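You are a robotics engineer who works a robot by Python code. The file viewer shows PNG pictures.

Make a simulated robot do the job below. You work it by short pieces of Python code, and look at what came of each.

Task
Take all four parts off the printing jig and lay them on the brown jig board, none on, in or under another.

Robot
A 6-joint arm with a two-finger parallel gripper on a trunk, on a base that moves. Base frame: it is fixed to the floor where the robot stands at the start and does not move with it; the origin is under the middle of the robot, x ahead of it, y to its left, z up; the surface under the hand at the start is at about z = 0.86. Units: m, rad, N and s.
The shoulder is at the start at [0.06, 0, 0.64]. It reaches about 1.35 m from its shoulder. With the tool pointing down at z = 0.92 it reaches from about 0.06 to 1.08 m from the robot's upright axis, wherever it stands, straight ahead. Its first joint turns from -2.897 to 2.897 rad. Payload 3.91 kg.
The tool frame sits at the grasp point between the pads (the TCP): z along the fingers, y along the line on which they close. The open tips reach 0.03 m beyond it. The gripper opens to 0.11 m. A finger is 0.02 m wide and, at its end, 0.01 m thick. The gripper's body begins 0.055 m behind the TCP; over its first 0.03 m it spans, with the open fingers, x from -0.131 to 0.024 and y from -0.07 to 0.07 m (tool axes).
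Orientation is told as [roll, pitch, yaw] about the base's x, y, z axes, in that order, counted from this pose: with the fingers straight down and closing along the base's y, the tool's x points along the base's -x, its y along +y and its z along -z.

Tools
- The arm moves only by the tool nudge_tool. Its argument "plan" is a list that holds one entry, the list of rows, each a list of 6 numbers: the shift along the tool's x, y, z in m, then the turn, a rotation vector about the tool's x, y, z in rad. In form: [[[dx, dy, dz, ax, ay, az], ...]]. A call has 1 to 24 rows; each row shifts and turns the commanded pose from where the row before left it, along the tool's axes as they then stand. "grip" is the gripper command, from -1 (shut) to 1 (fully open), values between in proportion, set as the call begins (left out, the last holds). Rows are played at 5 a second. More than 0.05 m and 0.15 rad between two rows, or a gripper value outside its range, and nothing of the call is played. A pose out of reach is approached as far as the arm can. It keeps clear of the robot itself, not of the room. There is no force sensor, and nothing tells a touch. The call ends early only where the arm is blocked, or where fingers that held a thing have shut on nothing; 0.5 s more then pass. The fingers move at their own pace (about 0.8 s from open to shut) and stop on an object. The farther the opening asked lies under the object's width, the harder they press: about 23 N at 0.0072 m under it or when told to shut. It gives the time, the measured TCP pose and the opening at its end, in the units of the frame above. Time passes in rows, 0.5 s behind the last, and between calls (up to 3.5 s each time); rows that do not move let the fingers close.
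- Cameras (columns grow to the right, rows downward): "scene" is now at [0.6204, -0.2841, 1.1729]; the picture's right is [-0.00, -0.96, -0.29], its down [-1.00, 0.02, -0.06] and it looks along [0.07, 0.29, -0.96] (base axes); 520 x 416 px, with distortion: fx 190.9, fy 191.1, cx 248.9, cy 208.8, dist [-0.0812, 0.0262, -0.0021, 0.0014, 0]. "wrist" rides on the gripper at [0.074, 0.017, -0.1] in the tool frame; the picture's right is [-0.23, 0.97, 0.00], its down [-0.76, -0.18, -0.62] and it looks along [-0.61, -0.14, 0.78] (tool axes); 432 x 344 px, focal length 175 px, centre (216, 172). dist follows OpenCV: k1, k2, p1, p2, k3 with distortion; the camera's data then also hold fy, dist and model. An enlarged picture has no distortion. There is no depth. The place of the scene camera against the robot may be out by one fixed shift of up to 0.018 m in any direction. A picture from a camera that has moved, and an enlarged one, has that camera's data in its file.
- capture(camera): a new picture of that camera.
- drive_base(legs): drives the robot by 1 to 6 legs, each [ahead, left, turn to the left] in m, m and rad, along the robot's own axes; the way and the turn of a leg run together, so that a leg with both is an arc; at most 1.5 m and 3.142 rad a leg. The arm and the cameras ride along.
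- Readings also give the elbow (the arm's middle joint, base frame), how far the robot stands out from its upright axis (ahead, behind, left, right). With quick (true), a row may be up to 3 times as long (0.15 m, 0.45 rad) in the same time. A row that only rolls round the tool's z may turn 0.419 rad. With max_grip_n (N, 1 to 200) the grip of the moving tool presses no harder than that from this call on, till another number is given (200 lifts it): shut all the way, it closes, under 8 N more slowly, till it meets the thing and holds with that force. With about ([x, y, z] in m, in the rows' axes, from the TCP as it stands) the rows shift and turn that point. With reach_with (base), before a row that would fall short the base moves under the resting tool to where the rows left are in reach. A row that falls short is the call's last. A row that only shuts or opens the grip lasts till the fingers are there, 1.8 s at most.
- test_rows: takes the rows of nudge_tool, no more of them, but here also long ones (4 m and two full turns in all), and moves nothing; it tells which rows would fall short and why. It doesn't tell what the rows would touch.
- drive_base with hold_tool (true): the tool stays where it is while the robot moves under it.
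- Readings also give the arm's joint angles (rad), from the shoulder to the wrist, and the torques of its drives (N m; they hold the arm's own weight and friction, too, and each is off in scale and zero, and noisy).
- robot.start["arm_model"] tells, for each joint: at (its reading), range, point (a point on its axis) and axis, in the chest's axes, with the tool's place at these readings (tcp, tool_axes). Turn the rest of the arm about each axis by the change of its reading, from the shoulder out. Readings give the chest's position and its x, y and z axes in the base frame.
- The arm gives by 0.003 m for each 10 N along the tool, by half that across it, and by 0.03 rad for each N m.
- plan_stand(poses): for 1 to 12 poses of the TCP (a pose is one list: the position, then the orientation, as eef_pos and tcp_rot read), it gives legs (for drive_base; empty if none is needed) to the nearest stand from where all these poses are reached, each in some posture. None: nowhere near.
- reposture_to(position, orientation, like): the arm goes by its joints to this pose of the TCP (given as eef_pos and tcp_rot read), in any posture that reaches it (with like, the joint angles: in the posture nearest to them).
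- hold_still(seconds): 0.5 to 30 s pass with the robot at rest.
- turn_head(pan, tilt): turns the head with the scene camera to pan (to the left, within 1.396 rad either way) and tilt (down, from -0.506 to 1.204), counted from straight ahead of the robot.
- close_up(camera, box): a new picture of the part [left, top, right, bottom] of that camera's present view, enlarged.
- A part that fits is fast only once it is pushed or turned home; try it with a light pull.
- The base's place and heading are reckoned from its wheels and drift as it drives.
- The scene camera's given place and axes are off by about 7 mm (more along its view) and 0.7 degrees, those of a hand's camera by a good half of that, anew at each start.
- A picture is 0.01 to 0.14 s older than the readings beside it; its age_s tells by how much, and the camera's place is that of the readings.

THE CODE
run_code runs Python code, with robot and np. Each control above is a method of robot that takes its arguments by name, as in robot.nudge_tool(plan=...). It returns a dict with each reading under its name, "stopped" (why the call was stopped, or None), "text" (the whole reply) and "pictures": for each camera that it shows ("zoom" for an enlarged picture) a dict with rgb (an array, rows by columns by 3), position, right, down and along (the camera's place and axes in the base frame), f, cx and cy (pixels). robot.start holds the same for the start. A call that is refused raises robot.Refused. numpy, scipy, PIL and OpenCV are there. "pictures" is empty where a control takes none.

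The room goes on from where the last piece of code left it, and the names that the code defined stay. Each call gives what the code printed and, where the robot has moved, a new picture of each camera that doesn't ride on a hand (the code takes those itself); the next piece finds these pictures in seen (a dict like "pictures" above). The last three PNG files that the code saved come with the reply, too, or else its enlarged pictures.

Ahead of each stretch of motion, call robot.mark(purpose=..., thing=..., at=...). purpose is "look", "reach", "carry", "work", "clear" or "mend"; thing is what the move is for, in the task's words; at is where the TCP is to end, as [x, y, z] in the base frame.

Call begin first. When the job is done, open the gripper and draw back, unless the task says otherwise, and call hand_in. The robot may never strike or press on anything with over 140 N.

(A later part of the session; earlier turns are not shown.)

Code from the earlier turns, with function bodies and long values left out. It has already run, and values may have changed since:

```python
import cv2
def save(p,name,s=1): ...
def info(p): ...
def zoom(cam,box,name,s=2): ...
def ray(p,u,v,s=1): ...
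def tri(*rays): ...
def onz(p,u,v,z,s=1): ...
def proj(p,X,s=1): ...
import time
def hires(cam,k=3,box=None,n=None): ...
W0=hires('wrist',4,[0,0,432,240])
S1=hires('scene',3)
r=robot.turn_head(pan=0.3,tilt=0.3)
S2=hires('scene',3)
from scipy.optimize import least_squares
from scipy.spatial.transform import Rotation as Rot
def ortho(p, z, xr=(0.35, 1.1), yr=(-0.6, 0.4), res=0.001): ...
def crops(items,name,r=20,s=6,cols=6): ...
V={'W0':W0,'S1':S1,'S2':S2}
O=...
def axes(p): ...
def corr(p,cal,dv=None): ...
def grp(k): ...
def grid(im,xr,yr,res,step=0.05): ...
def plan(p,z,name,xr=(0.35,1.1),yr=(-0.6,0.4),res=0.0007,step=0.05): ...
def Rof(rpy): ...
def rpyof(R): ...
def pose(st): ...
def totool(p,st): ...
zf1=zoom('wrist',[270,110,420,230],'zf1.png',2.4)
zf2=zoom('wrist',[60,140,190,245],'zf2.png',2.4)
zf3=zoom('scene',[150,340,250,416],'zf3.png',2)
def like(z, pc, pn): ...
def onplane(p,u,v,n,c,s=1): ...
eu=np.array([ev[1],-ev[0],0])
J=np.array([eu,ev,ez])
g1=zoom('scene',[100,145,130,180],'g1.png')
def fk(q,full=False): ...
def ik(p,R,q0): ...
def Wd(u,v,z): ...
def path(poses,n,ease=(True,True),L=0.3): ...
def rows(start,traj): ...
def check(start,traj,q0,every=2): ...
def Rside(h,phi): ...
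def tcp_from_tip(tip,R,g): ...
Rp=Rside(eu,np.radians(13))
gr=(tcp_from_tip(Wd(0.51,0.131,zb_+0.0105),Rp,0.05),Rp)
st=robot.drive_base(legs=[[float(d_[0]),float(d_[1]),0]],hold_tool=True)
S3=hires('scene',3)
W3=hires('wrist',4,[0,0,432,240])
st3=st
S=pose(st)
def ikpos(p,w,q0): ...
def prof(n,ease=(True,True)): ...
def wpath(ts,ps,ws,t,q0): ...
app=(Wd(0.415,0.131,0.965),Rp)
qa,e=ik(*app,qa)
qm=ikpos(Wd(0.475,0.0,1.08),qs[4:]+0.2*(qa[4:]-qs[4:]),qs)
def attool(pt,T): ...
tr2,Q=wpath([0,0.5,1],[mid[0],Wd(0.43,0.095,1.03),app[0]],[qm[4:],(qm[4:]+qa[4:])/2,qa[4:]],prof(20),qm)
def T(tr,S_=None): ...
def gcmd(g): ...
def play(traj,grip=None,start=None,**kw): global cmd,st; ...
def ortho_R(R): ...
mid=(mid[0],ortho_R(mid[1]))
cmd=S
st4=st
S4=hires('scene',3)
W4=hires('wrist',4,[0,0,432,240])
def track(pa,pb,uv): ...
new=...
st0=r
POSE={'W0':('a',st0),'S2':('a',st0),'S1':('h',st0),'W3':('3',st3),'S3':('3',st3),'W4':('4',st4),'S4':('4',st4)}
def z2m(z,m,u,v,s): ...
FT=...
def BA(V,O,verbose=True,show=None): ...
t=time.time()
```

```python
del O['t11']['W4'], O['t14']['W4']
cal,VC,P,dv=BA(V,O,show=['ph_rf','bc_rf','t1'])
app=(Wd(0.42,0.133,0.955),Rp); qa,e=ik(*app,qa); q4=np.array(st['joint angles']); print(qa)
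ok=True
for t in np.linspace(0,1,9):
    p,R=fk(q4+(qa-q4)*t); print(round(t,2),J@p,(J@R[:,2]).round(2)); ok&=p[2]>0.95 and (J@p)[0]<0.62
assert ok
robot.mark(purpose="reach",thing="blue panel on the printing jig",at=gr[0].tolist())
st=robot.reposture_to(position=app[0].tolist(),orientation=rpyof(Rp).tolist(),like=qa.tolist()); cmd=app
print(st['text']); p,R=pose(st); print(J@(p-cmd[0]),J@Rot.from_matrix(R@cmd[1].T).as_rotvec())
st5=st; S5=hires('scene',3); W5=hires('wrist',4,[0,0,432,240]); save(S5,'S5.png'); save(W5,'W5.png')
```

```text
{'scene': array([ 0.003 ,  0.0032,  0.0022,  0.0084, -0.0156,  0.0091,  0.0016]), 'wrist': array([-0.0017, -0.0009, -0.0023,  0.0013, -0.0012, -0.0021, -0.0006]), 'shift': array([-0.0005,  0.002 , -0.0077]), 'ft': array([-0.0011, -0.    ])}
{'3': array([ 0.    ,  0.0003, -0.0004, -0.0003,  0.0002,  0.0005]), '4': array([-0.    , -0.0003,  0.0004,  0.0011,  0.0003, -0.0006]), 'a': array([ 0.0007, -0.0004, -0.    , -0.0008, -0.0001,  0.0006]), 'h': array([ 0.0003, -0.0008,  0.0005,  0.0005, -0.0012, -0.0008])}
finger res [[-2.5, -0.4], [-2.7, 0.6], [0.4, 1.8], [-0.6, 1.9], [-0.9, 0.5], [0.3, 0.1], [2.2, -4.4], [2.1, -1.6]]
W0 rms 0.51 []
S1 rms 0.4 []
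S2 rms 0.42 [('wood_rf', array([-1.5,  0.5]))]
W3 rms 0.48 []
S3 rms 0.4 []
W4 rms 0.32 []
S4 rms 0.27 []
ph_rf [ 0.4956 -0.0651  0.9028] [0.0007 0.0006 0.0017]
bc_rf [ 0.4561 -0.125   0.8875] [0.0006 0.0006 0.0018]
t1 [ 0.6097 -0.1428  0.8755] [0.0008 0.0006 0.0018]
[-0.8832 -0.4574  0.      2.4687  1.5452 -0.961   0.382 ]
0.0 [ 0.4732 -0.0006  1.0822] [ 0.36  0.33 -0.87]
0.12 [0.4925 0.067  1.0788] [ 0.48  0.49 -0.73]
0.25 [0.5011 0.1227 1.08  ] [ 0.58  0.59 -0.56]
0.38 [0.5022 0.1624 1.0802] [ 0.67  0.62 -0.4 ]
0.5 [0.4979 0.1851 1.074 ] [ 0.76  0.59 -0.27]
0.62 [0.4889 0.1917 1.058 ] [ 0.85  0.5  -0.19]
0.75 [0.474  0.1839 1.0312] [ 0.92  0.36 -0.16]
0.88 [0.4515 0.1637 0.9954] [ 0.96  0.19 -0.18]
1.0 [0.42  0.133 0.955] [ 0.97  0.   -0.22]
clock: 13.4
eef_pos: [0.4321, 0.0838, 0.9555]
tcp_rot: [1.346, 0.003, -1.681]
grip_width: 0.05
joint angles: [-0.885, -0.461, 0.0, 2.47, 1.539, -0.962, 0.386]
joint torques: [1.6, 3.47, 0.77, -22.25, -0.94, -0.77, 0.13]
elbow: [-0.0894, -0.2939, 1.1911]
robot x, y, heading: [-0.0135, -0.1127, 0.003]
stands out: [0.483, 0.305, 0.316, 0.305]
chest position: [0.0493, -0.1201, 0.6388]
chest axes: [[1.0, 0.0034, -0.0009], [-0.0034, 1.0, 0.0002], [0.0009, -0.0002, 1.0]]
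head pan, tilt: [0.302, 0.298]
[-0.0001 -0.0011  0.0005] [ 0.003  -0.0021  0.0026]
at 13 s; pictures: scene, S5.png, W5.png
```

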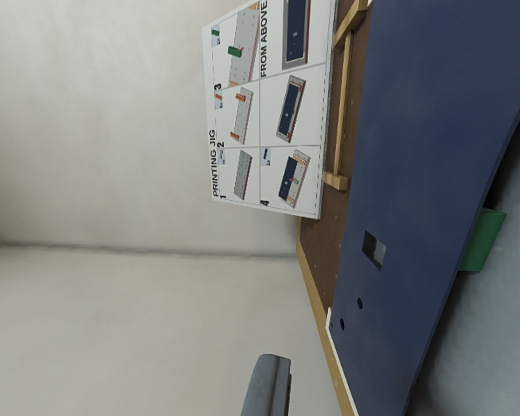

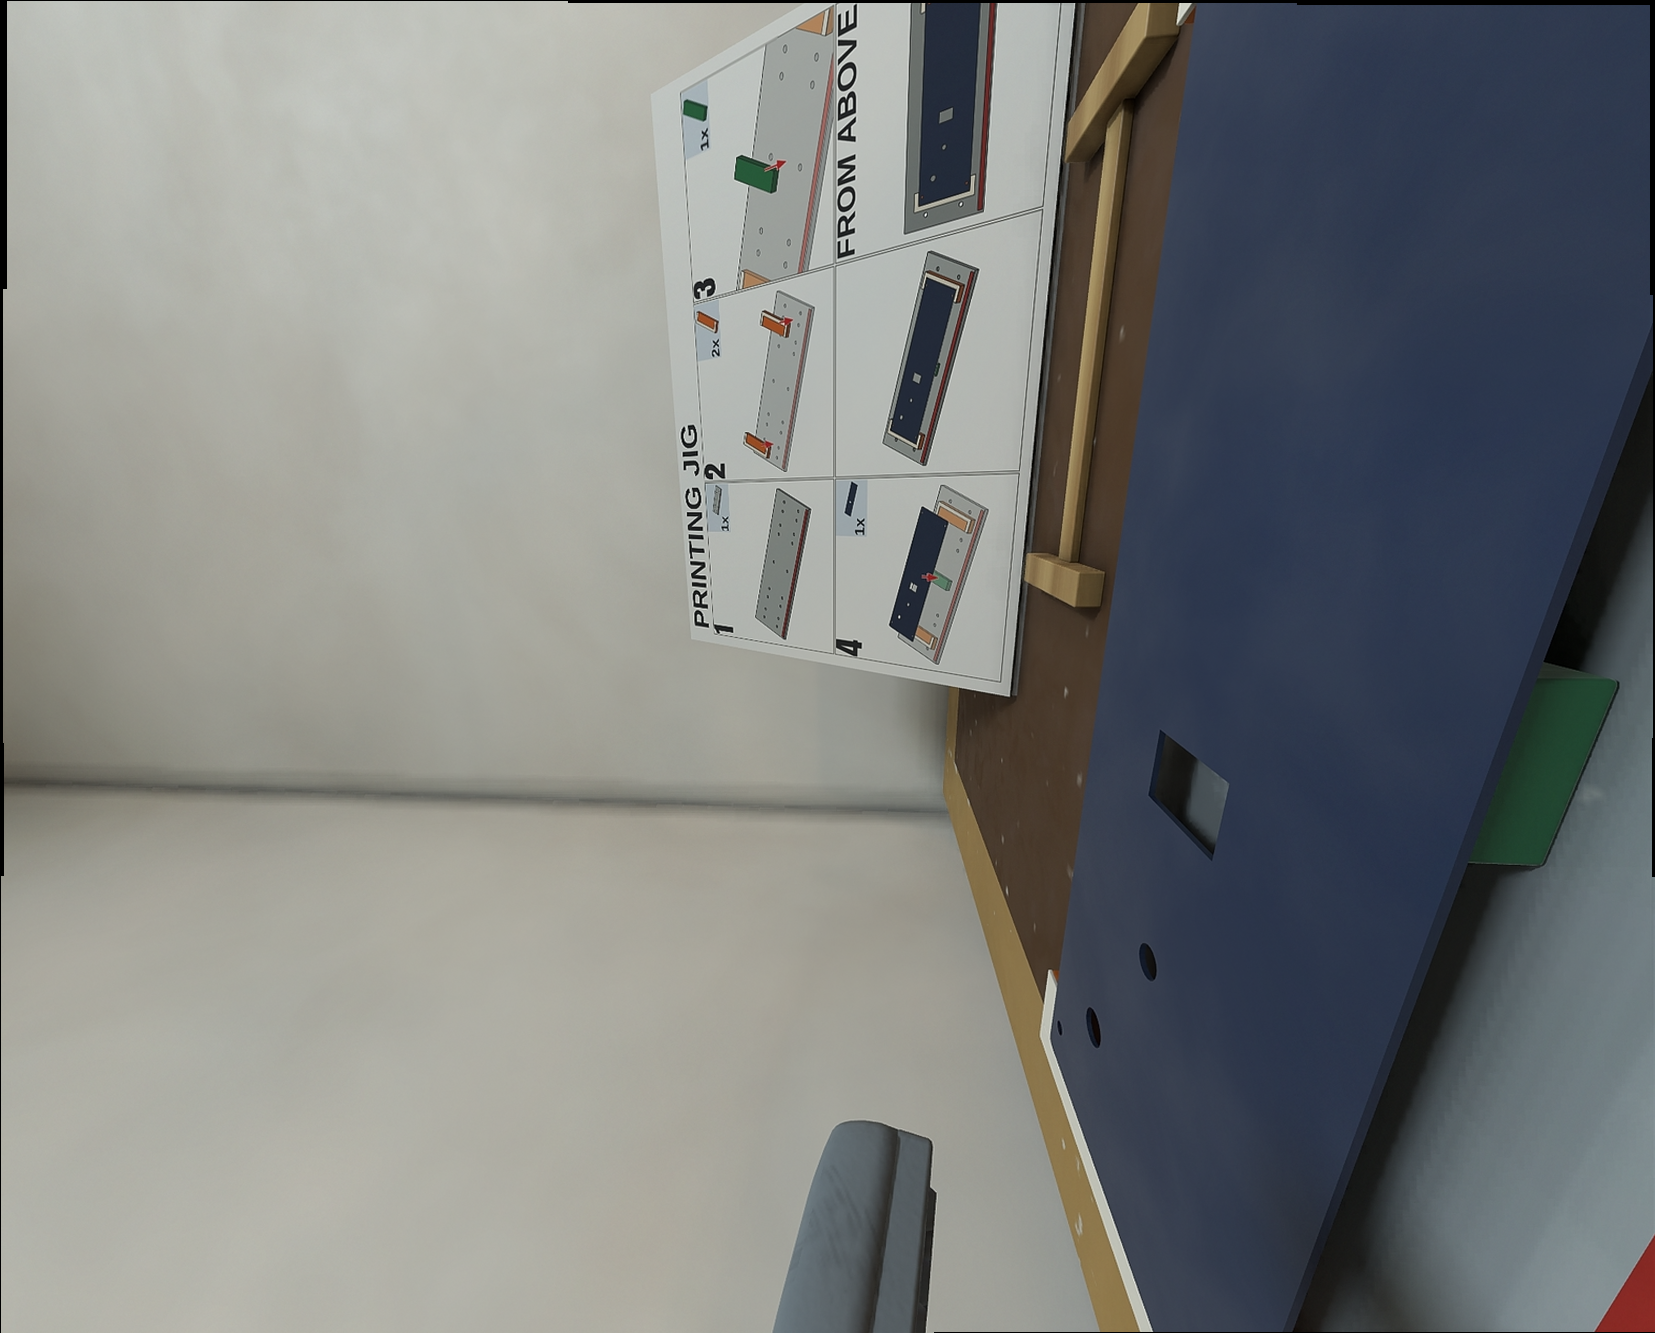

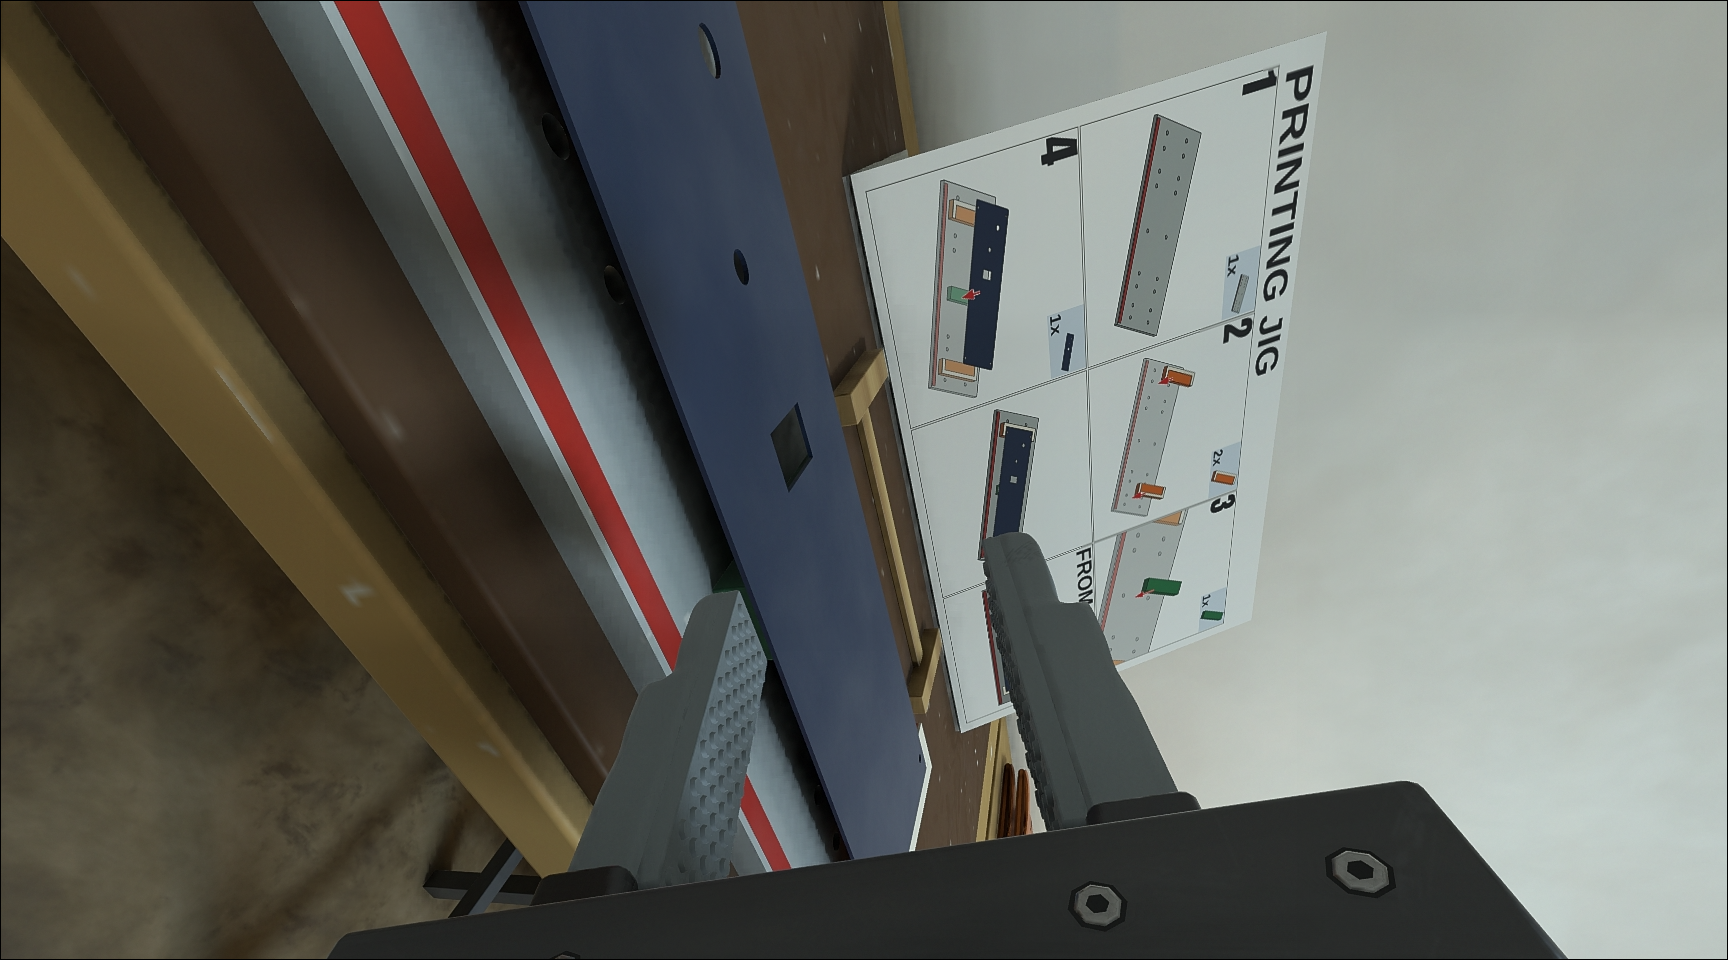

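```python
V.update(W5=W5,S5=S5); POSE.update(W5=('5',st5),S5=('5',st5))
for n in V: V[n]['Rt']=pose(POSE[n][1])[1]
def corr(p,cal,dv=None):
    c=cal[p['cam']]; R=axes(p); R2=R@Rot.from_rotvec(c[3:6]).as_matrix(); pos=np.array(p['position'])+R@c[:3]
    if p['cam']=='scene': pos=pos+(p['Rt']@cal['shift'] if TOOLSHIFT else cal['shift'])
    q=dict(p); q.update(position=pos,right=R2[:,0],down=R2[:,1],along=R2[:,2],f=p['f']*(1+c[6])); return q
new={'S2':{'ph_wbl':z2m(g1,S2,330,233,2),'ph_wbr':z2m(g1,S2,519,260,2),'ph_wfr':z2m(g1,S2,570,639,2),'ph_wfl':z2m(g1,S2,387,611,2)},
'W4':{'ph_wfr':(999,339),'ph_wfl':(1039.5,336),'ph_wbl':(1017,396),'ph_wbr':(977.5,398)},
'S4':{'ph_wbl':(914,581),'ph_wbr':(956,597),'ph_wfr':(924,661.5),'ph_wfl':(882.5,644)},
'S1':{'sheet_tl':(260,403)},
'S5':{'ph_wbr':(1160,730),'ph_wbl':(1149,795),'ph_wfl':(1213,860),'ph_wfr':(1230,785),'ph_h2':(1148,962),'ph_h1':(1093.7,1027),'ph_lb':(1059.7,1027.5),'n_lob':(1040,1037.5),'sheet_l':(1010,695),'sheet_tl':(691,639),'sheet_tr':(651,95),'t8':(1066.5,692),'t14':(1122.5,333)},
'W5':{'ph_wbl':(797,403),'ph_wbr':(813,458),'ph_wfr':(790,491.5),'ph_wfl':(771,434),'ph_h2':(741.5,267),'ph_h1':(710,50.5),'ph_rb':(920,759),'n_ob':(931.5,767),'n_ib':(921.5,724),'sheet_l':(850,175),'sheet_r':(961.5,733),'sheet_tl':(1327,32),'sheet_tr':(1251,620),'t8':(817.5,273),'t14':(883,573)}}
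def add(new,name='c1.png',r=14):
    for n,d in new.items():
        for k,uv in d.items(): O.setdefault(k,{})[n]=uv
    crops([(k+' '+n,V[n],*uv) for n,d in new.items() for k,uv in d.items()],name,r=r,s=6,cols=8)
add(new)
for TOOLSHIFT in (False,True):
    cal,VC,P,dv=BA(V,O,show=['ph_rf','bc_rf','t1','ph_wfl','ph_wfr','sheet_tl','sheet_tr'])
```

```text
{'scene': array([ 0.0042,  0.0011,  0.0045,  0.0082, -0.0145,  0.009 ,  0.0006]), 'wrist': array([-0.0018, -0.0035, -0.0001,  0.0008, -0.0016, -0.0026,  0.0008]), 'shift': array([-0.0017,  0.0025, -0.0088]), 'ft': array([0.003, 0.   ])}
{'3': array([ 0.0006,  0.0009, -0.0002, -0.0003,  0.0003,  0.0004]), '4': array([-0.0008, -0.0002, -0.0005,  0.0007,  0.0006, -0.0008]), '5': array([ 0.0001, -0.0005,  0.0007, -0.0001, -0.0003, -0.0007]), 'a': array([ 0.0013,  0.0002,  0.0002, -0.0008,  0.0001,  0.0006]), 'h': array([ 0.0001,  0.0001, -0.0006,  0.0002, -0.0001,  0.    ])}
finger res [[-3.4, 0.0], [-3.8, 1.1], [2.0, 1.5], [1.1, 1.5], [0.3, 1.1], [1.3, 1.0], [3.3, -4.5], [3.1, -1.7]]
W0 rms 0.52 []
S1 rms 0.41 []
S2 rms 0.41 [('wood_rf', array([-1.6,  0.4]))]
W3 rms 0.49 []
S3 rms 0.39 []
W4 rms 0.36 []
S4 rms 0.38 []
W5 rms 0.44 []
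S5 rms 0.52 []
ph_rf [ 0.4959 -0.0643  0.8986] [0.0006 0.0005 0.0007]
bc_rf [ 0.4563 -0.1243  0.8832] [0.0006 0.0005 0.0008]
t1 [ 0.6103 -0.1422  0.8712] [0.0006 0.0006 0.0008]
ph_wfr [0.5341 0.1246 0.8986] [0.0007 0.0005 0.0007]
ph_wfl [0.534  0.1439 0.8986] [0.0007 0.0005 0.0007]
sheet_tl [0.9337 0.194  1.1353] [0.0013 0.0009 0.0009]
sheet_tr [ 0.9276 -0.2196  1.1337] [0.0043 0.0033 0.0016]
{'scene': array([-0.0039,  0.0061,  0.0017,  0.005 , -0.0247,  0.0077,  0.0114]), 'wrist': array([-0.0019,  0.0012, -0.0034, -0.    ,  0.0033, -0.0008, -0.0051]), 'shift': array([-0.0053, -0.0066,  0.0055]), 'ft': array([-0.0053,  0.    ])}
{'3': array([-0.0004, -0.0022, -0.0005, -0.0001, -0.0027, -0.0006]), '4': array([ 0.0002, -0.    ,  0.0032,  0.0015,  0.004 , -0.0005]), '5': array([ 0.0002,  0.0064, -0.0008, -0.0239, -0.0006,  0.007 ]), 'a': array([ 0.0004, -0.003 , -0.0001, -0.0006, -0.0028, -0.0006]), 'h': array([-0.0018, -0.0026,  0.0013,  0.0021, -0.0034, -0.0079])}
finger res [[-2.6, -0.1], [-2.5, -0.5], [-4.2, 3.4], [-6.2, 2.4], [-11.6, -0.2], [-9.7, -5.5], [-1.8, -4.3], [-1.3, -0.4]]
W0 rms 0.82 [('bc_rb', array([-1.8,  0.4])), ('wood_lb', array([-1.7,  0. ])), ('wood_rf', array([-1.7,  2. ])), ('sheet_r', array([-0.1,  1.5])), ('t8', array([1.5, 0.1]))]
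S1 rms 0.47 []
S2 rms 0.64 [('n_ob', array([-1.5,  0.5])), ('wood_rf', array([-2. ,  0.5])), ('t3', array([-1.9,  0.4]))]
W3 rms 0.65 [('bc_rf', array([ 0.1, -1.8])), ('bc_rb', array([-1.8, -0.4]))]
S3 rms 0.55 [('n_ob', array([-1.5, -0.1]))]
W4 rms 0.91 [('ph_rf', array([-1.6,  2.4])), ('n_if', array([-2.5,  3. ])), ('bc_spot', array([1.5, 0.4]))]
S4 rms 1.56 [('ph_rf', array([-4. ,  0.4])), ('n_if', array([-2.5, -0.1])), ('ph_lb', array([1.7, 0.9])), ('ph_lf', array([1.7, 1. ])), ('t8', array([0.7, 1.6])), ('ph_h1', array([2.2, 2. ])), ('ph_h2', array([1.7, 2.2])), ('n_lof', array([2.8, 0.7])), ('bc_lf', array([2.9, 0.5])), ('n_lif', array([1.9, 0.8])), ('t14', array([-0.2,  2.5])), ('ph_wbl', array([-0.4,  1.6])), ('ph_wbr', array([-0.5,  1.7])), ('ph_wfr', array([-1.3,  1.6])), ('ph_wfl', array([0.6, 1.8]))]
W5 rms 13.59 [('ph_rb', array([ 3.9, -0.8])), ('n_ob', array([ 1.8, -0.7])), ('n_ib', array([ 3.2, -1.3])), ('sheet_r', array([-4.7,  1.3])), ('sheet_l', array([12.4, -0.8])), ('t8', array([14.5, -0.7])), ('ph_h1', array([39.9, -2.7])), ('ph_h2', array([33.4, -3.2])), ('t14', array([ 4.7, -0.5])), ('ph_wbl', array([24.4, -4.7])), ('ph_wbr', array([21. , -4.3])), ('ph_wfr', array([22.8, -4.1])), ('ph_wfl', array([27.2, -3. ])), ('sheet_tr', array([1.8, 0.6]))]
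S5 rms 8.82 [('sheet_l', array([ 9.4, -0.7])), ('t8', array([10.5, -2.6])), ('ph_h2', array([6.1, 0.2])), ('t14', array([ 25.4, -14.6])), ('ph_wbl', array([11.9, -0.8])), ('ph_wbr', array([16.1, -3. ])), ('ph_wfr', array([16. , -2.5])), ('ph_wfl', array([12.7, -0.1])), ('sheet_tl', array([ 7.7, -4.4]))]
ph_rf [ 0.4971 -0.0656  0.9057] [0.0006 0.0007 0.001 ]
bc_rf [ 0.4571 -0.1258  0.8895] [0.0006 0.0008 0.001 ]
t1 [ 0.6119 -0.1434  0.8774] [0.0007 0.0009 0.001 ]
ph_wfr [0.5353 0.1272 0.9055] [0.0008 0.0008 0.001 ]
ph_wfl [0.535  0.1466 0.9057] [0.0009 0.0008 0.001 ]
sheet_tl [0.9472 0.208  1.1444] [0.002  0.0014 0.0012]
sheet_tr [ 0.8787 -0.1764  1.1378] [0.0046 0.0034 0.002 ]
at 13 s; pictures: c1.png
```

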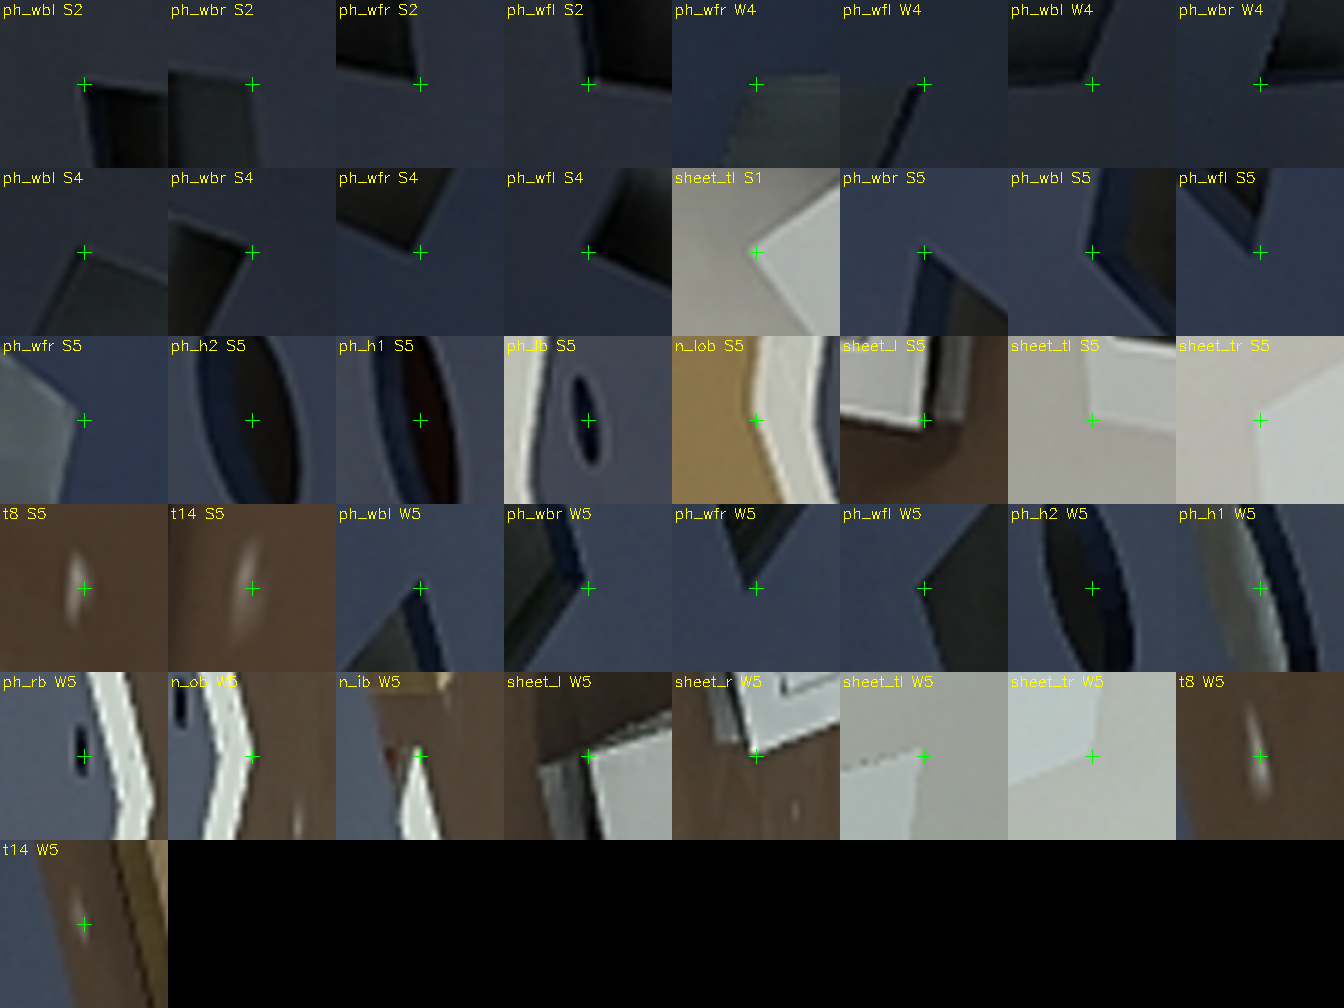

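```python
TOOLSHIFT=False
FT=[(n,sx,sy,g+0.001,uv) for n,sx,sy,g,uv in FT if not(n=='W4' and sx==1)]
cal,VC,P,dv=BA(V,O)
zp=P['ph_wfl'][2]; zb_=P['bc_rf'][2]; zt_=P['t1'][2]
e1=zoom('scene',[440,195,520,285],'e1.png'); e2=zoom('wrist',[140,100,230,180],'e2.png',2.4)
```

```text
{'scene': array([ 0.0037,  0.001 ,  0.0042,  0.0078, -0.0139,  0.0091, -0.0003]), 'wrist': array([-0.0018, -0.0032, -0.001 ,  0.0008, -0.0016, -0.0027,  0.0013]), 'shift': array([-0.0016,  0.0025, -0.0089]), 'ft': array([0.0029, 0.0001])}
{'3': array([ 0.0005,  0.0001, -0.0001, -0.0002,  0.0001,  0.0006]), '4': array([-0.0007, -0.    , -0.0005,  0.0007,  0.0007, -0.0007]), '5': array([ 0.0002, -0.0001,  0.0005, -0.    , -0.0004, -0.0006]), 'a': array([ 0.0012, -0.0006,  0.0003, -0.0007,  0.    ,  0.0007]), 'h': array([ 0.0007, -0.0005, -0.0004,  0.0002, -0.0003,  0.0003])}
finger res [[-2.2, -0.6], [-2.5, 0.1], [1.0, 1.3], [-0.0, 1.0], [-0.8, 0.1], [0.4, 0.4], [1.5, -1.8]]
W0 rms 0.52 []
S1 rms 0.41 []
S2 rms 0.41 [('wood_rf', array([-1.6,  0.4]))]
W3 rms 0.49 []
S3 rms 0.39 []
W4 rms 0.36 []
S4 rms 0.37 []
W5 rms 0.43 []
S5 rms 0.51 []
ph_rf [ 0.4957 -0.0644  0.8983] [0.0006 0.0004 0.0007]
ph_rb [ 0.5961 -0.0644  0.8982] [0.0006 0.0004 0.0007]
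bh_rf [ 0.5058 -0.0995  0.883 ] [0.0006 0.0004 0.0007]
bh_rb [ 0.5858 -0.0995  0.8829] [0.0006 0.0004 0.0007]
bc_rf [ 0.4561 -0.1246  0.8829] [0.0006 0.0005 0.0007]
bc_rb [ 0.636  -0.1242  0.8829] [0.0006 0.0005 0.0007]
n_of [ 0.478  -0.0893  0.8977] [0.0006 0.0004 0.0007]
n_ob [ 0.6139 -0.0894  0.8977] [0.0006 0.0004 0.0007]
n_if [ 0.4778 -0.0533  0.8978] [0.0006 0.0004 0.0007]
n_ib [ 0.6138 -0.0535  0.8979] [0.0006 0.0004 0.0007]
ph_lb [0.5956 0.265  0.8984] [0.0008 0.0007 0.0007]
ph_lf [0.4957 0.2655 0.8983] [0.0008 0.0007 0.0007]
wood_lb [ 0.5754 -0.1649  0.8846] [0.0006 0.0005 0.0007]
wood_lf [ 0.5262 -0.165   0.8845] [0.0006 0.0005 0.0007]
wood_rb [ 0.5753 -0.3592  0.8844] [0.0007 0.0008 0.0008]
wood_rf [ 0.5263 -0.3597  0.8845] [0.0007 0.0008 0.0008]
sheet_r [ 0.7856 -0.2244  0.8757] [0.0008 0.0007 0.0009]
sheet_l [0.7851 0.1952 0.876 ] [0.0009 0.0007 0.0008]
t1 [ 0.6106 -0.1426  0.8709] [0.0006 0.0005 0.0007]
t2 [ 0.6211 -0.3119  0.8708] [0.0006 0.0007 0.0007]
t3 [ 0.6971 -0.2713  0.8707] [0.0007 0.0007 0.0007]
t4 [ 0.4658 -0.2505  0.8708] [0.0006 0.0006 0.0007]
t5 [ 0.4756 -0.304   0.8708] [0.0006 0.0007 0.0007]
t6 [ 0.5919 -0.2473  0.8708] [0.0006 0.0006 0.0007]
t7 [ 0.7095 -0.2028  0.8707] [0.0007 0.0006 0.0007]
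t8 [0.7046 0.1635 0.8708] [0.0008 0.0006 0.0007]
t9 [ 0.7648 -0.2791  0.8707] [0.0008 0.0008 0.0007]
t10 [ 0.5128 -0.3545  0.8708] [0.0007 0.0008 0.0007]
t11 [ 0.8514 -0.3123  0.8708] [0.001  0.0009 0.0008]
t12 [ 0.5902 -0.177   0.8708] [0.0006 0.0005 0.0007]
ph_h1 [0.5718 0.2374 0.8984] [0.0008 0.0006 0.0007]
ph_h2 [0.5498 0.1885 0.8984] [0.0007 0.0006 0.0007]
bc_lb [0.6356 0.3242 0.8828] [0.0009 0.0009 0.0007]
n_lob [0.6132 0.2904 0.8978] [0.0009 0.0008 0.0007]
n_lof [0.478  0.2902 0.8977] [0.0008 0.0008 0.0007]
bc_lf [0.4559 0.3257 0.8828] [0.0009 0.0009 0.0007]
n_lif [0.4781 0.2541 0.8976] [0.0008 0.0007 0.0007]
bc_spot [0.4758 0.1144 0.8829] [0.0007 0.0005 0.0007]
t13 [0.7658 0.3341 0.8708] [0.0011 0.001  0.0007]
t14 [0.6922 0.0009 0.8708] [0.0007 0.0005 0.0007]
ph_wbl [0.5635 0.1444 0.8984] [0.0007 0.0005 0.0007]
ph_wbr [0.5634 0.1247 0.8985] [0.0007 0.0005 0.0007]
ph_wfr [0.5341 0.125  0.8983] [0.0007 0.0005 0.0007]
ph_wfl [0.534  0.1444 0.8984] [0.0007 0.0005 0.0007]
sheet_tl [0.9349 0.1947 1.1356] [0.0012 0.0009 0.0008]
sheet_tr [ 0.928  -0.2198  1.1337] [0.0044 0.0034 0.0016]
at 13 s; pictures: e1.png, e2.png
```

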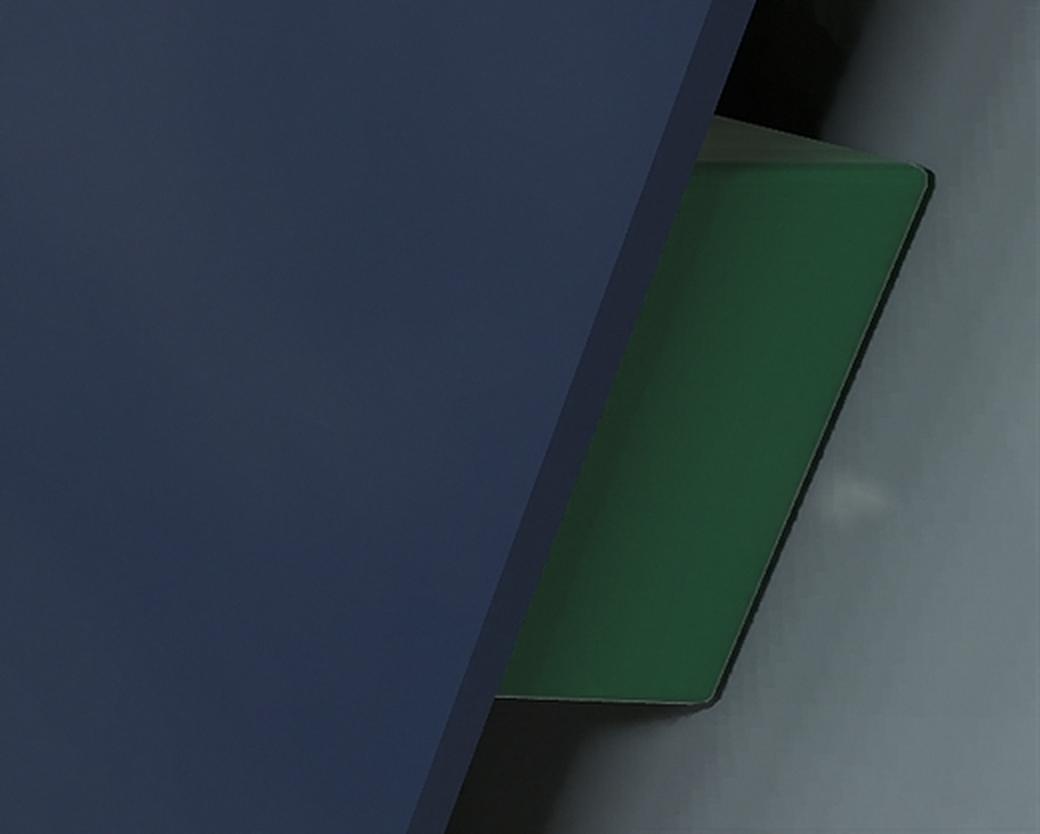

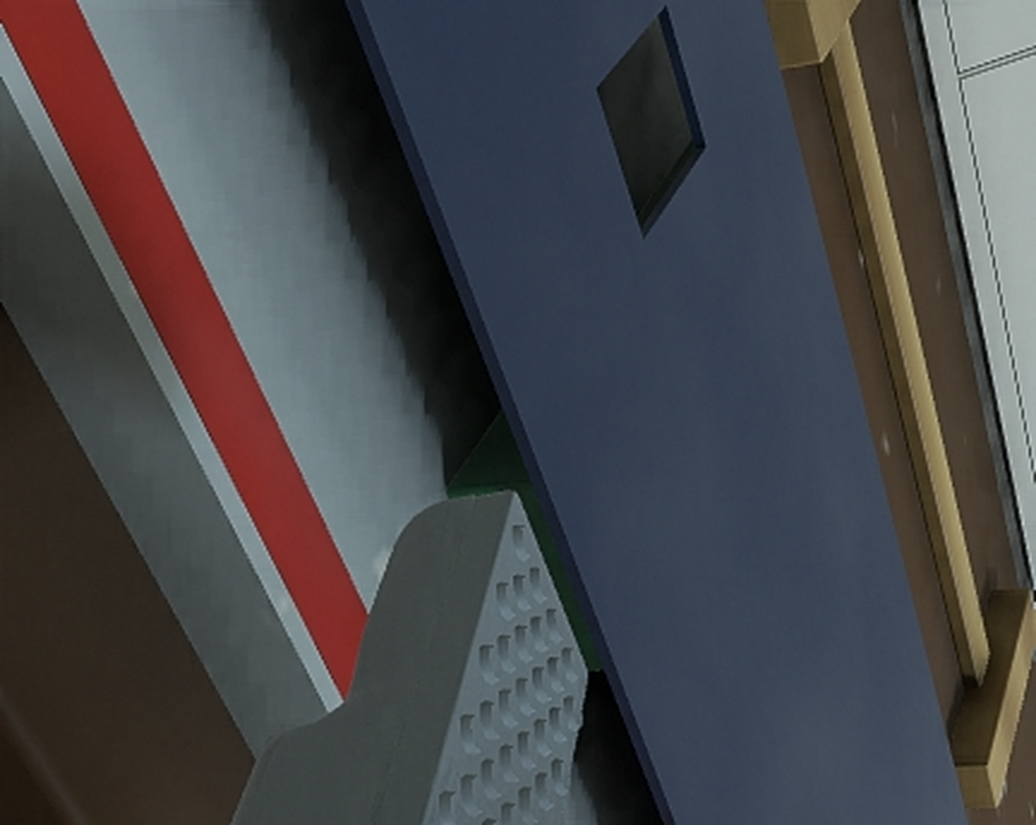

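```python
a=like(e1,VC['S5'],S5); b=like(e2,VC['W5'],W5)
for top,bot in [((712,0),(756,0)),((407,832),(444,832))]:
    X=onz(a,*top,zp,2); print('edge S',J@X,J@onplane(a,*bot,eu,eu@X,2))
for top,bot in [((360,0),(345,0)),((678,822),(666,822))]:
    X=onz(b,*top,zp,2.4); print('edge W',J@X,J@onplane(b,*bot,eu,eu@X,2.4))
print('green',J@onz(a,938,168,zb_,2),J@onz(a,716,704,zb_,2),J@onz(b,446,486,zb_,2.4))
bt=totool(like(e2,corr(W5,cal),W5),st5)
for uv in [(514,491),(480,493),(445,500),(420,514),(405,535),(365,640),(343,706),(272,742),(235,822),(425,822)]: print(uv,onplane(bt,*uv,[1,0,0],0.0097,2.4))
```

```text
edge S [0.4886 0.0786 0.8984] [0.4886 0.0786 0.8967]
edge S [0.4886 0.1199 0.8984] [0.4886 0.1198 0.8968]
edge W [0.4882 0.1707 0.8984] [0.4882 0.171  0.8968]
edge W [0.4889 0.0645 0.8984] [0.4889 0.0646 0.8967]
green [0.4923 0.0869 0.8829] [0.4922 0.1145 0.8829] [0.4929 0.1151 0.8829]
(514, 491) [ 0.0097 -0.0288  0.0315]
(480, 493) [ 0.0097 -0.0319  0.0323]
(445, 500) [ 0.0097 -0.035   0.0324]
(420, 514) [ 0.0097 -0.0369  0.0309]
(405, 535) [ 0.0097 -0.0376  0.0278]
(365, 640) [ 0.0097 -0.0378  0.013 ]
(343, 706) [ 0.0097 -0.0377  0.0047]
(272, 742) [ 0.0097 -0.0424  0.0019]
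(235, 822) [ 0.0097 -0.0429 -0.0067]
(425, 822) [ 0.0097 -0.0286 -0.0104]
at 13 s; pictures: none, as the robot has not moved
```

```python
for n in V:
    q=totool(V[n],POSE[n][1]); print(n,q['position'],q['right'],q['along'])
print(robot.close_up(camera='wrist',box=[140,100,230,180])['pictures']['zoom']['position'],W5['position'])
```

```text
W0 [ 0.0745  0.019  -0.1008] [-0.2293  0.9734 -0.0007] [-0.6061 -0.1423  0.7824]
S1 [-0.1628  0.0394 -0.0494] [ 0.001  -0.9001  0.4355] [-0.4793  0.3817  0.7903]
S2 [-0.0749  0.0354 -0.0174] [ 0.0012 -0.9547  0.2975] [0.294  0.2848 0.9124]
W3 [ 0.0742  0.018  -0.1021] [-0.2275  0.9738  0.0006] [-0.6068 -0.1423  0.782 ]
S3 [-0.0746  0.0353 -0.018 ] [ 0.0009 -0.9553  0.2958] [0.294 0.283 0.913]
W4 [ 0.0735  0.0179 -0.1003] [-0.2242  0.9745  0.0011] [-0.6064 -0.1403  0.7827]
S4 [-0.0749  0.0353 -0.0167] [-0.0008 -0.9553  0.2956] [0.2958 0.2822 0.9126]
W5 [ 0.0746  0.0158 -0.0999] [-0.2268  0.9739 -0.0022] [-0.6059 -0.1393  0.7832]
S5 [-0.074   0.0346 -0.0169] [-0.0005 -0.9544  0.2985] [0.2956 0.2851 0.9118]
[0.347  0.1682 0.9934] [0.347  0.1682 0.9934]
at 13 s; pictures: 194_zoom.png
```

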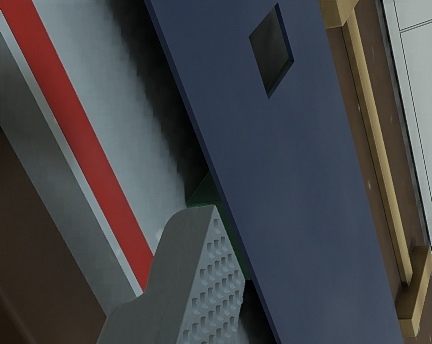

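```python
def meanmount(ns):
    T_=[totool(V[n],POSE[n][1]) for n in ns]
    return np.mean([t['position'] for t in T_],0),Rot.from_matrix([axes(t) for t in T_]).mean().as_matrix()
MOUNT={'wrist':(np.array([0.074,0.017,-0.1]),meanmount(['W0','W3','W4','W5'])[1]),'scene':meanmount(['S2','S3','S4','S5'])}
FT+= [('W5',1,-1,0.051,z2m(e2,W5,515,492,2.4))]
def camat(p,cal,T_,mount=None):
    c=cal[p['cam']]; mp,mR=mount or MOUNT[p['cam']]; R=T_[1]@mR
    pos=T_[0]+T_[1]@mp+R@c[:3]+(cal['shift'] if p['cam']=='scene' else 0); R2=R@Rot.from_rotvec(c[3:6]).as_matrix()
    q=dict(p); q.update(position=pos,right=R2[:,0],down=R2[:,1],along=R2[:,2],f=p['f']*(1+c[6]),cx=p['cx']+0.4,cy=p['cy']+0.4); return q
def toolfrom(p):
    mp,mR=MOUNT[p['cam']]; R=ortho_R(axes(p))@mR.T; return np.array(p['position'])-R@mp,R
s1t=totool(S1,st0); M1=(s1t['position'],ortho_R(axes(s1t)))
def BA(V,O,show=None):
    keys=[k for k in O if len(O[k])>1]; vn=list(V); pn=sorted({POSE[n][0] for n in vn}); T0={POSE[n][0]:pose(POSE[n][1]) for n in vn}
    X0=np.array([tri(*[ray(V[n],*uv) for n,uv in O[k].items()])[0] for k in keys]); N0=19+6*len(pn)
    TF={n:toolfrom(V[n]) for n in vn if POSE[n][0] not in 'ah' and V[n]['cam']=='wrist'}
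    def unpack(x):
        dv=dict(zip(pn,x[19:N0].reshape(-1,6))); TT={k:(T0[k][0]+e[:3],Rot.from_rotvec(e[3:]).as_matrix()@T0[k][1]) for k,e in dv.items()}
        return {'scene':x[:7],'wrist':x[7:14],'shift':x[14:17],'ft':x[17:19]},dv,TT,x[N0:].reshape(-1,3)
    view=lambda n,cal,TT:camat(V[n],cal,TT[POSE[n][0]],M1 if n=='S1' else None)
    idx={n:[i for i,k in enumerate(keys) if n in O[k]] for n in vn}
    uvs={n:np.array([O[keys[i]][n] for i in idx[n]],float).reshape(-1,2) for n in vn}
    G={}
    for i,k in enumerate(keys):
        if grp(k): G.setdefault(grp(k),[]).append(i)
    def res(x,det=False):
        cal,dv,TT,X=unpack(x); out=[];D={}
        for n in vn:
            q=view(n,cal,TT); c=(X[idx[n]]-q['position'])@axes(q)
            e=np.c_[q['cx']+q['f']*c[:,0]/c[:,2],q['cy']+q['f']*c[:,1]/c[:,2]]-uvs[n]; D[n]=e; out.append(e.ravel()/0.6)
        F=[]
        for n,sx,sy,g,uv in FT:
            t,R=TT[POSE[n][0]]; F.append(proj(view(n,cal,TT),t+R@np.array([sx*(0.0095+cal['ft'][1]),sy*(g/2+0.0002),0.0295+cal['ft'][0]]))-uv)
        if det: return D,np.array(F)
        out.append(np.ravel(F)/2.0); out.append(cal['ft']/np.array([0.001,0.0004]))
        out.append(cal['scene']/np.array([.008,.008,.01,.01,.01,.01,.003])); out.append(cal['wrist']/np.array([.0025,.0025,.004,.005,.005,.005,.003])); out.append(cal['shift']/0.008)
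        for k in pn:
            sg={'a':[.004,.004,.001,.002,.002,.006],'h':[.006]*3+[.006]*3}.get(k,[.0006]*3+[.0015]*3); out.append(dv[k]/np.array(sg))
        for n,(t,R) in TF.items():
            t2,R2=TT[POSE[n][0]]; out.append((t-t2)/0.0012); out.append(Rot.from_matrix(R@R2.T).as_rotvec()/0.0025)
        for g,ii in G.items(): out.append((X[ii,2]-X[ii,2].mean())/0.0002)
        return np.concatenate(out)
    s=least_squares(res,np.r_[np.zeros(N0),X0.ravel()],loss='soft_l1',f_scale=2,x_scale=0.001,max_nfev=40)
    cal,dv,TT,X=unpack(s.x); D,F=res(s.x,True)
    print(cal); print(dv); print('finger res',F.round(1).tolist())
    for n in vn:
        if len(idx[n]): print(n,'rms',np.sqrt((D[n]**2).mean()).round(2),[(keys[idx[n][i]],D[n][i].round(1)) for i in range(len(idx[n])) if np.abs(D[n][i]).max()>1.5])
    for k,x in zip(keys,X):
        if show is None or k in show: print(k,J@x)
    return cal,{n:view(n,cal,TT) for n in vn},dict(zip(keys,X)),TT
SH=['ph_rf','ph_lf','bc_rf','bc_lf','t1','ph_wfl','sheet_r','wood_rb']
cal,VC,P,TT=BA(V,O,show=SH)
bt=like(e2,camat(W5,cal,(np.zeros(3),np.eye(3))),W5)
for uv in [(514,491),(480,493),(445,500),(420,514),(405,535),(365,640),(343,706),(272,742),(235,822),(425,822)]: print(uv,onplane(bt,*uv,[1,0,0],0.01,2.4))
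```

```text
{'scene': array([ 0.0022,  0.0021,  0.0045,  0.0076, -0.0139,  0.0094, -0.0012]), 'wrist': array([-0.0001, -0.0025, -0.0024,  0.0013, -0.0012, -0.0026,  0.001 ]), 'shift': array([-0.0012,  0.0016, -0.0089]), 'ft': array([-0.0006, -0.0001])}
{'3': array([-0.0001,  0.0002,  0.0006, -0.0005, -0.0007, -0.0004]), '4': array([ 0.0001,  0.    , -0.0001, -0.001 ,  0.0006,  0.0007]), '5': array([-0.0001,  0.0003, -0.0002, -0.    , -0.0005,  0.0003]), 'a': array([ 0.0005, -0.0001,  0.0001,  0.0011, -0.001 , -0.0013]), 'h': array([-0.0007, -0.0007, -0.0004,  0.001 , -0.0012, -0.0006])}
finger res [[-1.0, -1.2], [-1.0, -0.1], [0.2, 0.2], [-0.5, 0.1], [-1.1, -0.5], [0.0, 0.2], [-0.3, 0.3], [0.7, 0.1]]
W0 rms 0.36 []
S1 rms 0.42 []
S2 rms 0.25 []
W3 rms 0.36 []
S3 rms 0.26 []
W4 rms 0.37 []
S4 rms 0.29 []
W5 rms 0.45 []
S5 rms 0.56 [('sheet_l', array([-0.1,  1.8]))]
ph_rf [ 0.495  -0.0641  0.9001]
bc_rf [ 0.4554 -0.1242  0.8847]
ph_lf [0.495  0.2652 0.9001]
wood_rb [ 0.5741 -0.3577  0.8862]
sheet_r [ 0.7836 -0.2237  0.8773]
t1 [ 0.6093 -0.1421  0.8727]
bc_lf [0.4553 0.3254 0.8847]
ph_wfl [0.5331 0.1442 0.9002]
(514, 491) [ 0.01   -0.0255  0.0278]
(480, 493) [ 0.01   -0.0286  0.0287]
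(445, 500) [ 0.01   -0.0316  0.0287]
(420, 514) [ 0.01   -0.0335  0.0272]
(405, 535) [ 0.01   -0.0342  0.0242]
(365, 640) [ 0.01   -0.0344  0.0096]
(343, 706) [ 0.01   -0.0343  0.0014]
(272, 742) [ 0.01   -0.0389 -0.0014]
(235, 822) [ 0.01   -0.0393 -0.0098]
(425, 822) [ 0.01   -0.0252 -0.0135]
at 13 s; pictures: none, as the robot has not moved
```

```python
zp=P['ph_wfl'][2]; zb_=P['bc_rf'][2]; zt_=P['t1'][2]; ZT=0.029
Rp=Rside(eu,np.radians(12))
pre=(tcp_from_tip(Wd(0.48,0.131,0.8963),Rp,0.05),Rp); gr=(tcp_from_tip(Wd(0.512,0.131,0.8961),Rp,0.05),Rp)
robot.mark(purpose="reach",thing="blue panel on the printing jig",at=gr[0].tolist())
play(path([cmd,(pre[0]+Wd(-0.014,0,0.005),Rp),pre],6))
st6=st; W6=hires('wrist',4,[80,0,340,200]); save(W6,'W6.png'); e3=zoom('wrist',[150,120,222,185],'e3.png',2.4)
```

```text
stopped None | uvz [0.4566 0.129  0.9288] err [-0.0002 -0.002   0.002 ] [0.002  0.0084 0.0036] g 0.05 q [-0.782, -0.396, 0.0, 2.487, 1.415, -0.88, 0.503] tq [1.21, -0.74, 1.2, -22.5, -1.04, -1.07, 0.11] t 14.9
at 15 s; pictures: scene, W6.png, e3.png
```

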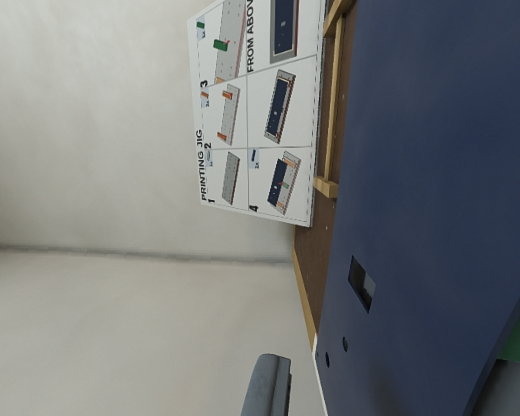

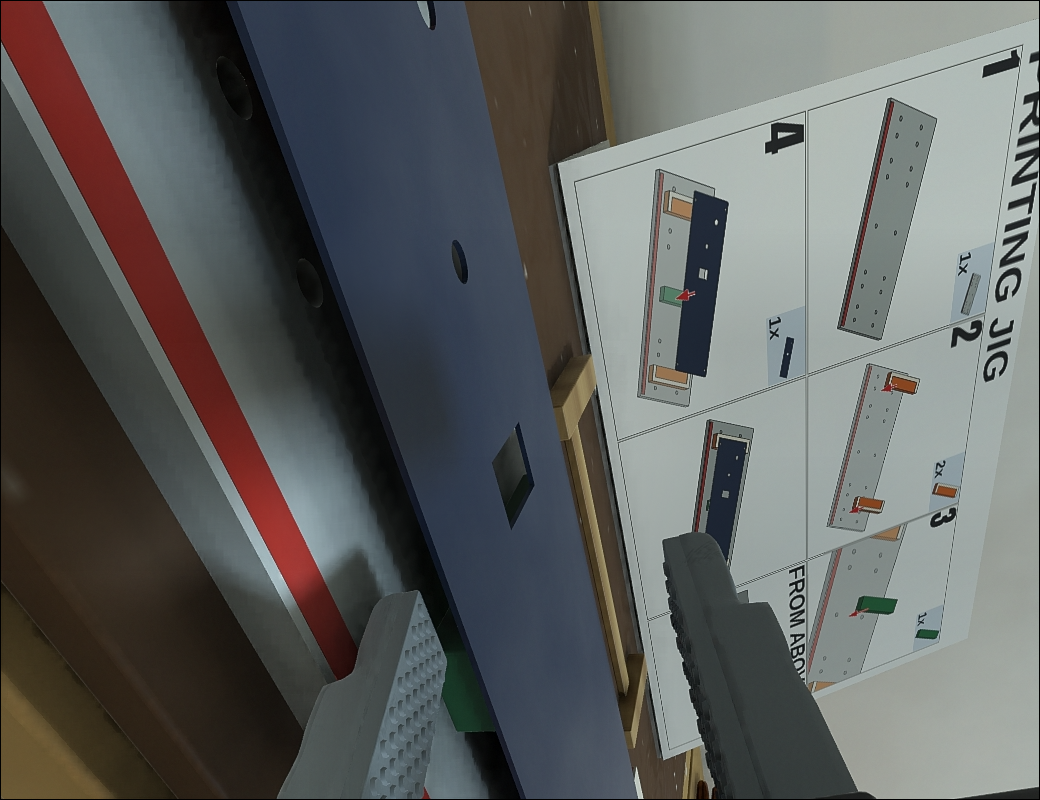

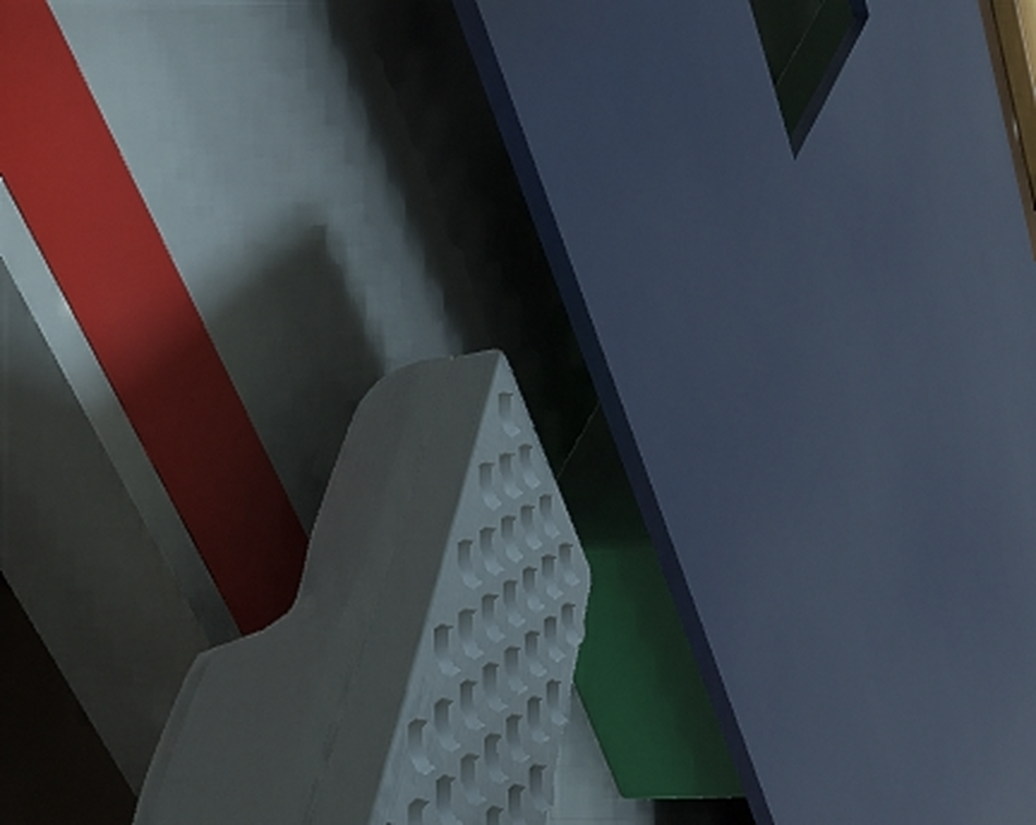

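```python
def pnp(st_,obs,sg=(0.0015,0.003)):
    T0=pose(st_)
    def mk(x): return (T0[0]+x[:3],Rot.from_rotvec(x[3:]).as_matrix()@T0[1])
    def f(x):
        T_=mk(x); return np.r_[np.ravel([(proj(camat(p,cal,T_),P[k] if isinstance(k,str) else k)-uv)/0.6 for p,k,uv in obs]),x[:3]/sg[0],x[3:]/sg[1]]
    s=least_squares(f,np.zeros(6),x_scale=0.001,loss='soft_l1',f_scale=2); print('pnp d',J@s.x[:3],J@s.x[3:],'res',(s.fun[:-6]*0.6).round(1)); return mk(s.x)
T6=pnp(st,[(W6,'ph_wbl',(518,422)),(W6,'ph_wbr',(535,486)),(W6,'ph_wfr',(512,530)),(W6,'ph_wfl',(492,463)),(W6,'ph_h2',(460,261.5)),(W6,'sheet_l',(557,164)),(W6,'sheet_r',(664,760))])
tip=T6[0]+T6[1]@np.array([0,-0.025,ZT]); print('tip',J@tip,'outer',J@(T6[0]+T6[1]@np.array([0,-0.035,ZT])),'step',J@(T6[0]+T6[1]@np.array([0,-0.04,0])),'rail',J@(T6[0]+T6[1]@np.array([0,-0.06,-0.055])))
b=like(e3,camat(W6,cal,T6),W6)
for top,bot in [((476,0),(453,0)),((776,822),(757,822))]:
    X=onz(b,*top,zp,2.4); print('edge W',J@X,J@onplane(b,*bot,eu,eu@X,2.4))
```

```text
pnp d [ 0.0002  0.0006 -0.    ] [ 0.0021 -0.0009 -0.0017] res [ 1.   0.3  0.1 -0.6 -0.8 -0.7  0.2  0.3 -0.3  0.3 -0.  -0.4 -0.2  0.7]
tip [0.4797 0.1298 0.8981] outer [0.4775 0.1298 0.8884] step [0.4481 0.1298 0.8897] rail [0.3901 0.1297 0.882 ]
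edge W [0.4877 0.1599 0.9002] [0.4877 0.1601 0.8987]
edge W [0.4877 0.0873 0.9002] [0.4877 0.0874 0.8986]
at 15 s; pictures: none, as the robot has not moved
```

```python
def tipof(T_,g): return T_[0]+T_[1]@np.array([0,-g/2,ZT])
m1=(tcp_from_tip(Wd(0.485,0.131,0.8961),Rp,0.05),Rp)
play(path([T6,m1],1),start=T6)
tp=J@tipof(pose(st),0.05); print('tip',tp)
if 0.8950<tp[2]<0.8972:
    c0=pose(st); play(path([c0,gr],5),start=c0); print('tip',J@tipof(pose(st),0.05))
W7=hires('wrist',4,[80,0,340,200]); save(W7,'W7.png'); e3=zoom('wrist',[150,120,222,185],'e3.png',2.4)
```

```text
stopped None | uvz [0.4632 0.132  0.9246] err [ 0.0014  0.001  -0.002 ] [-0.006  -0.0006 -0.0054] g 0.05 q [-0.775, -0.379, 0.0, 2.485, 1.398, -0.89, 0.518] tq [0.56, -1.21, 1.08, -20.59, -0.77, -0.99, 0.14] t 15.4
tip [0.4864 0.1317 0.8941]
at 15 s; pictures: scene, W7.png, e3.png
```

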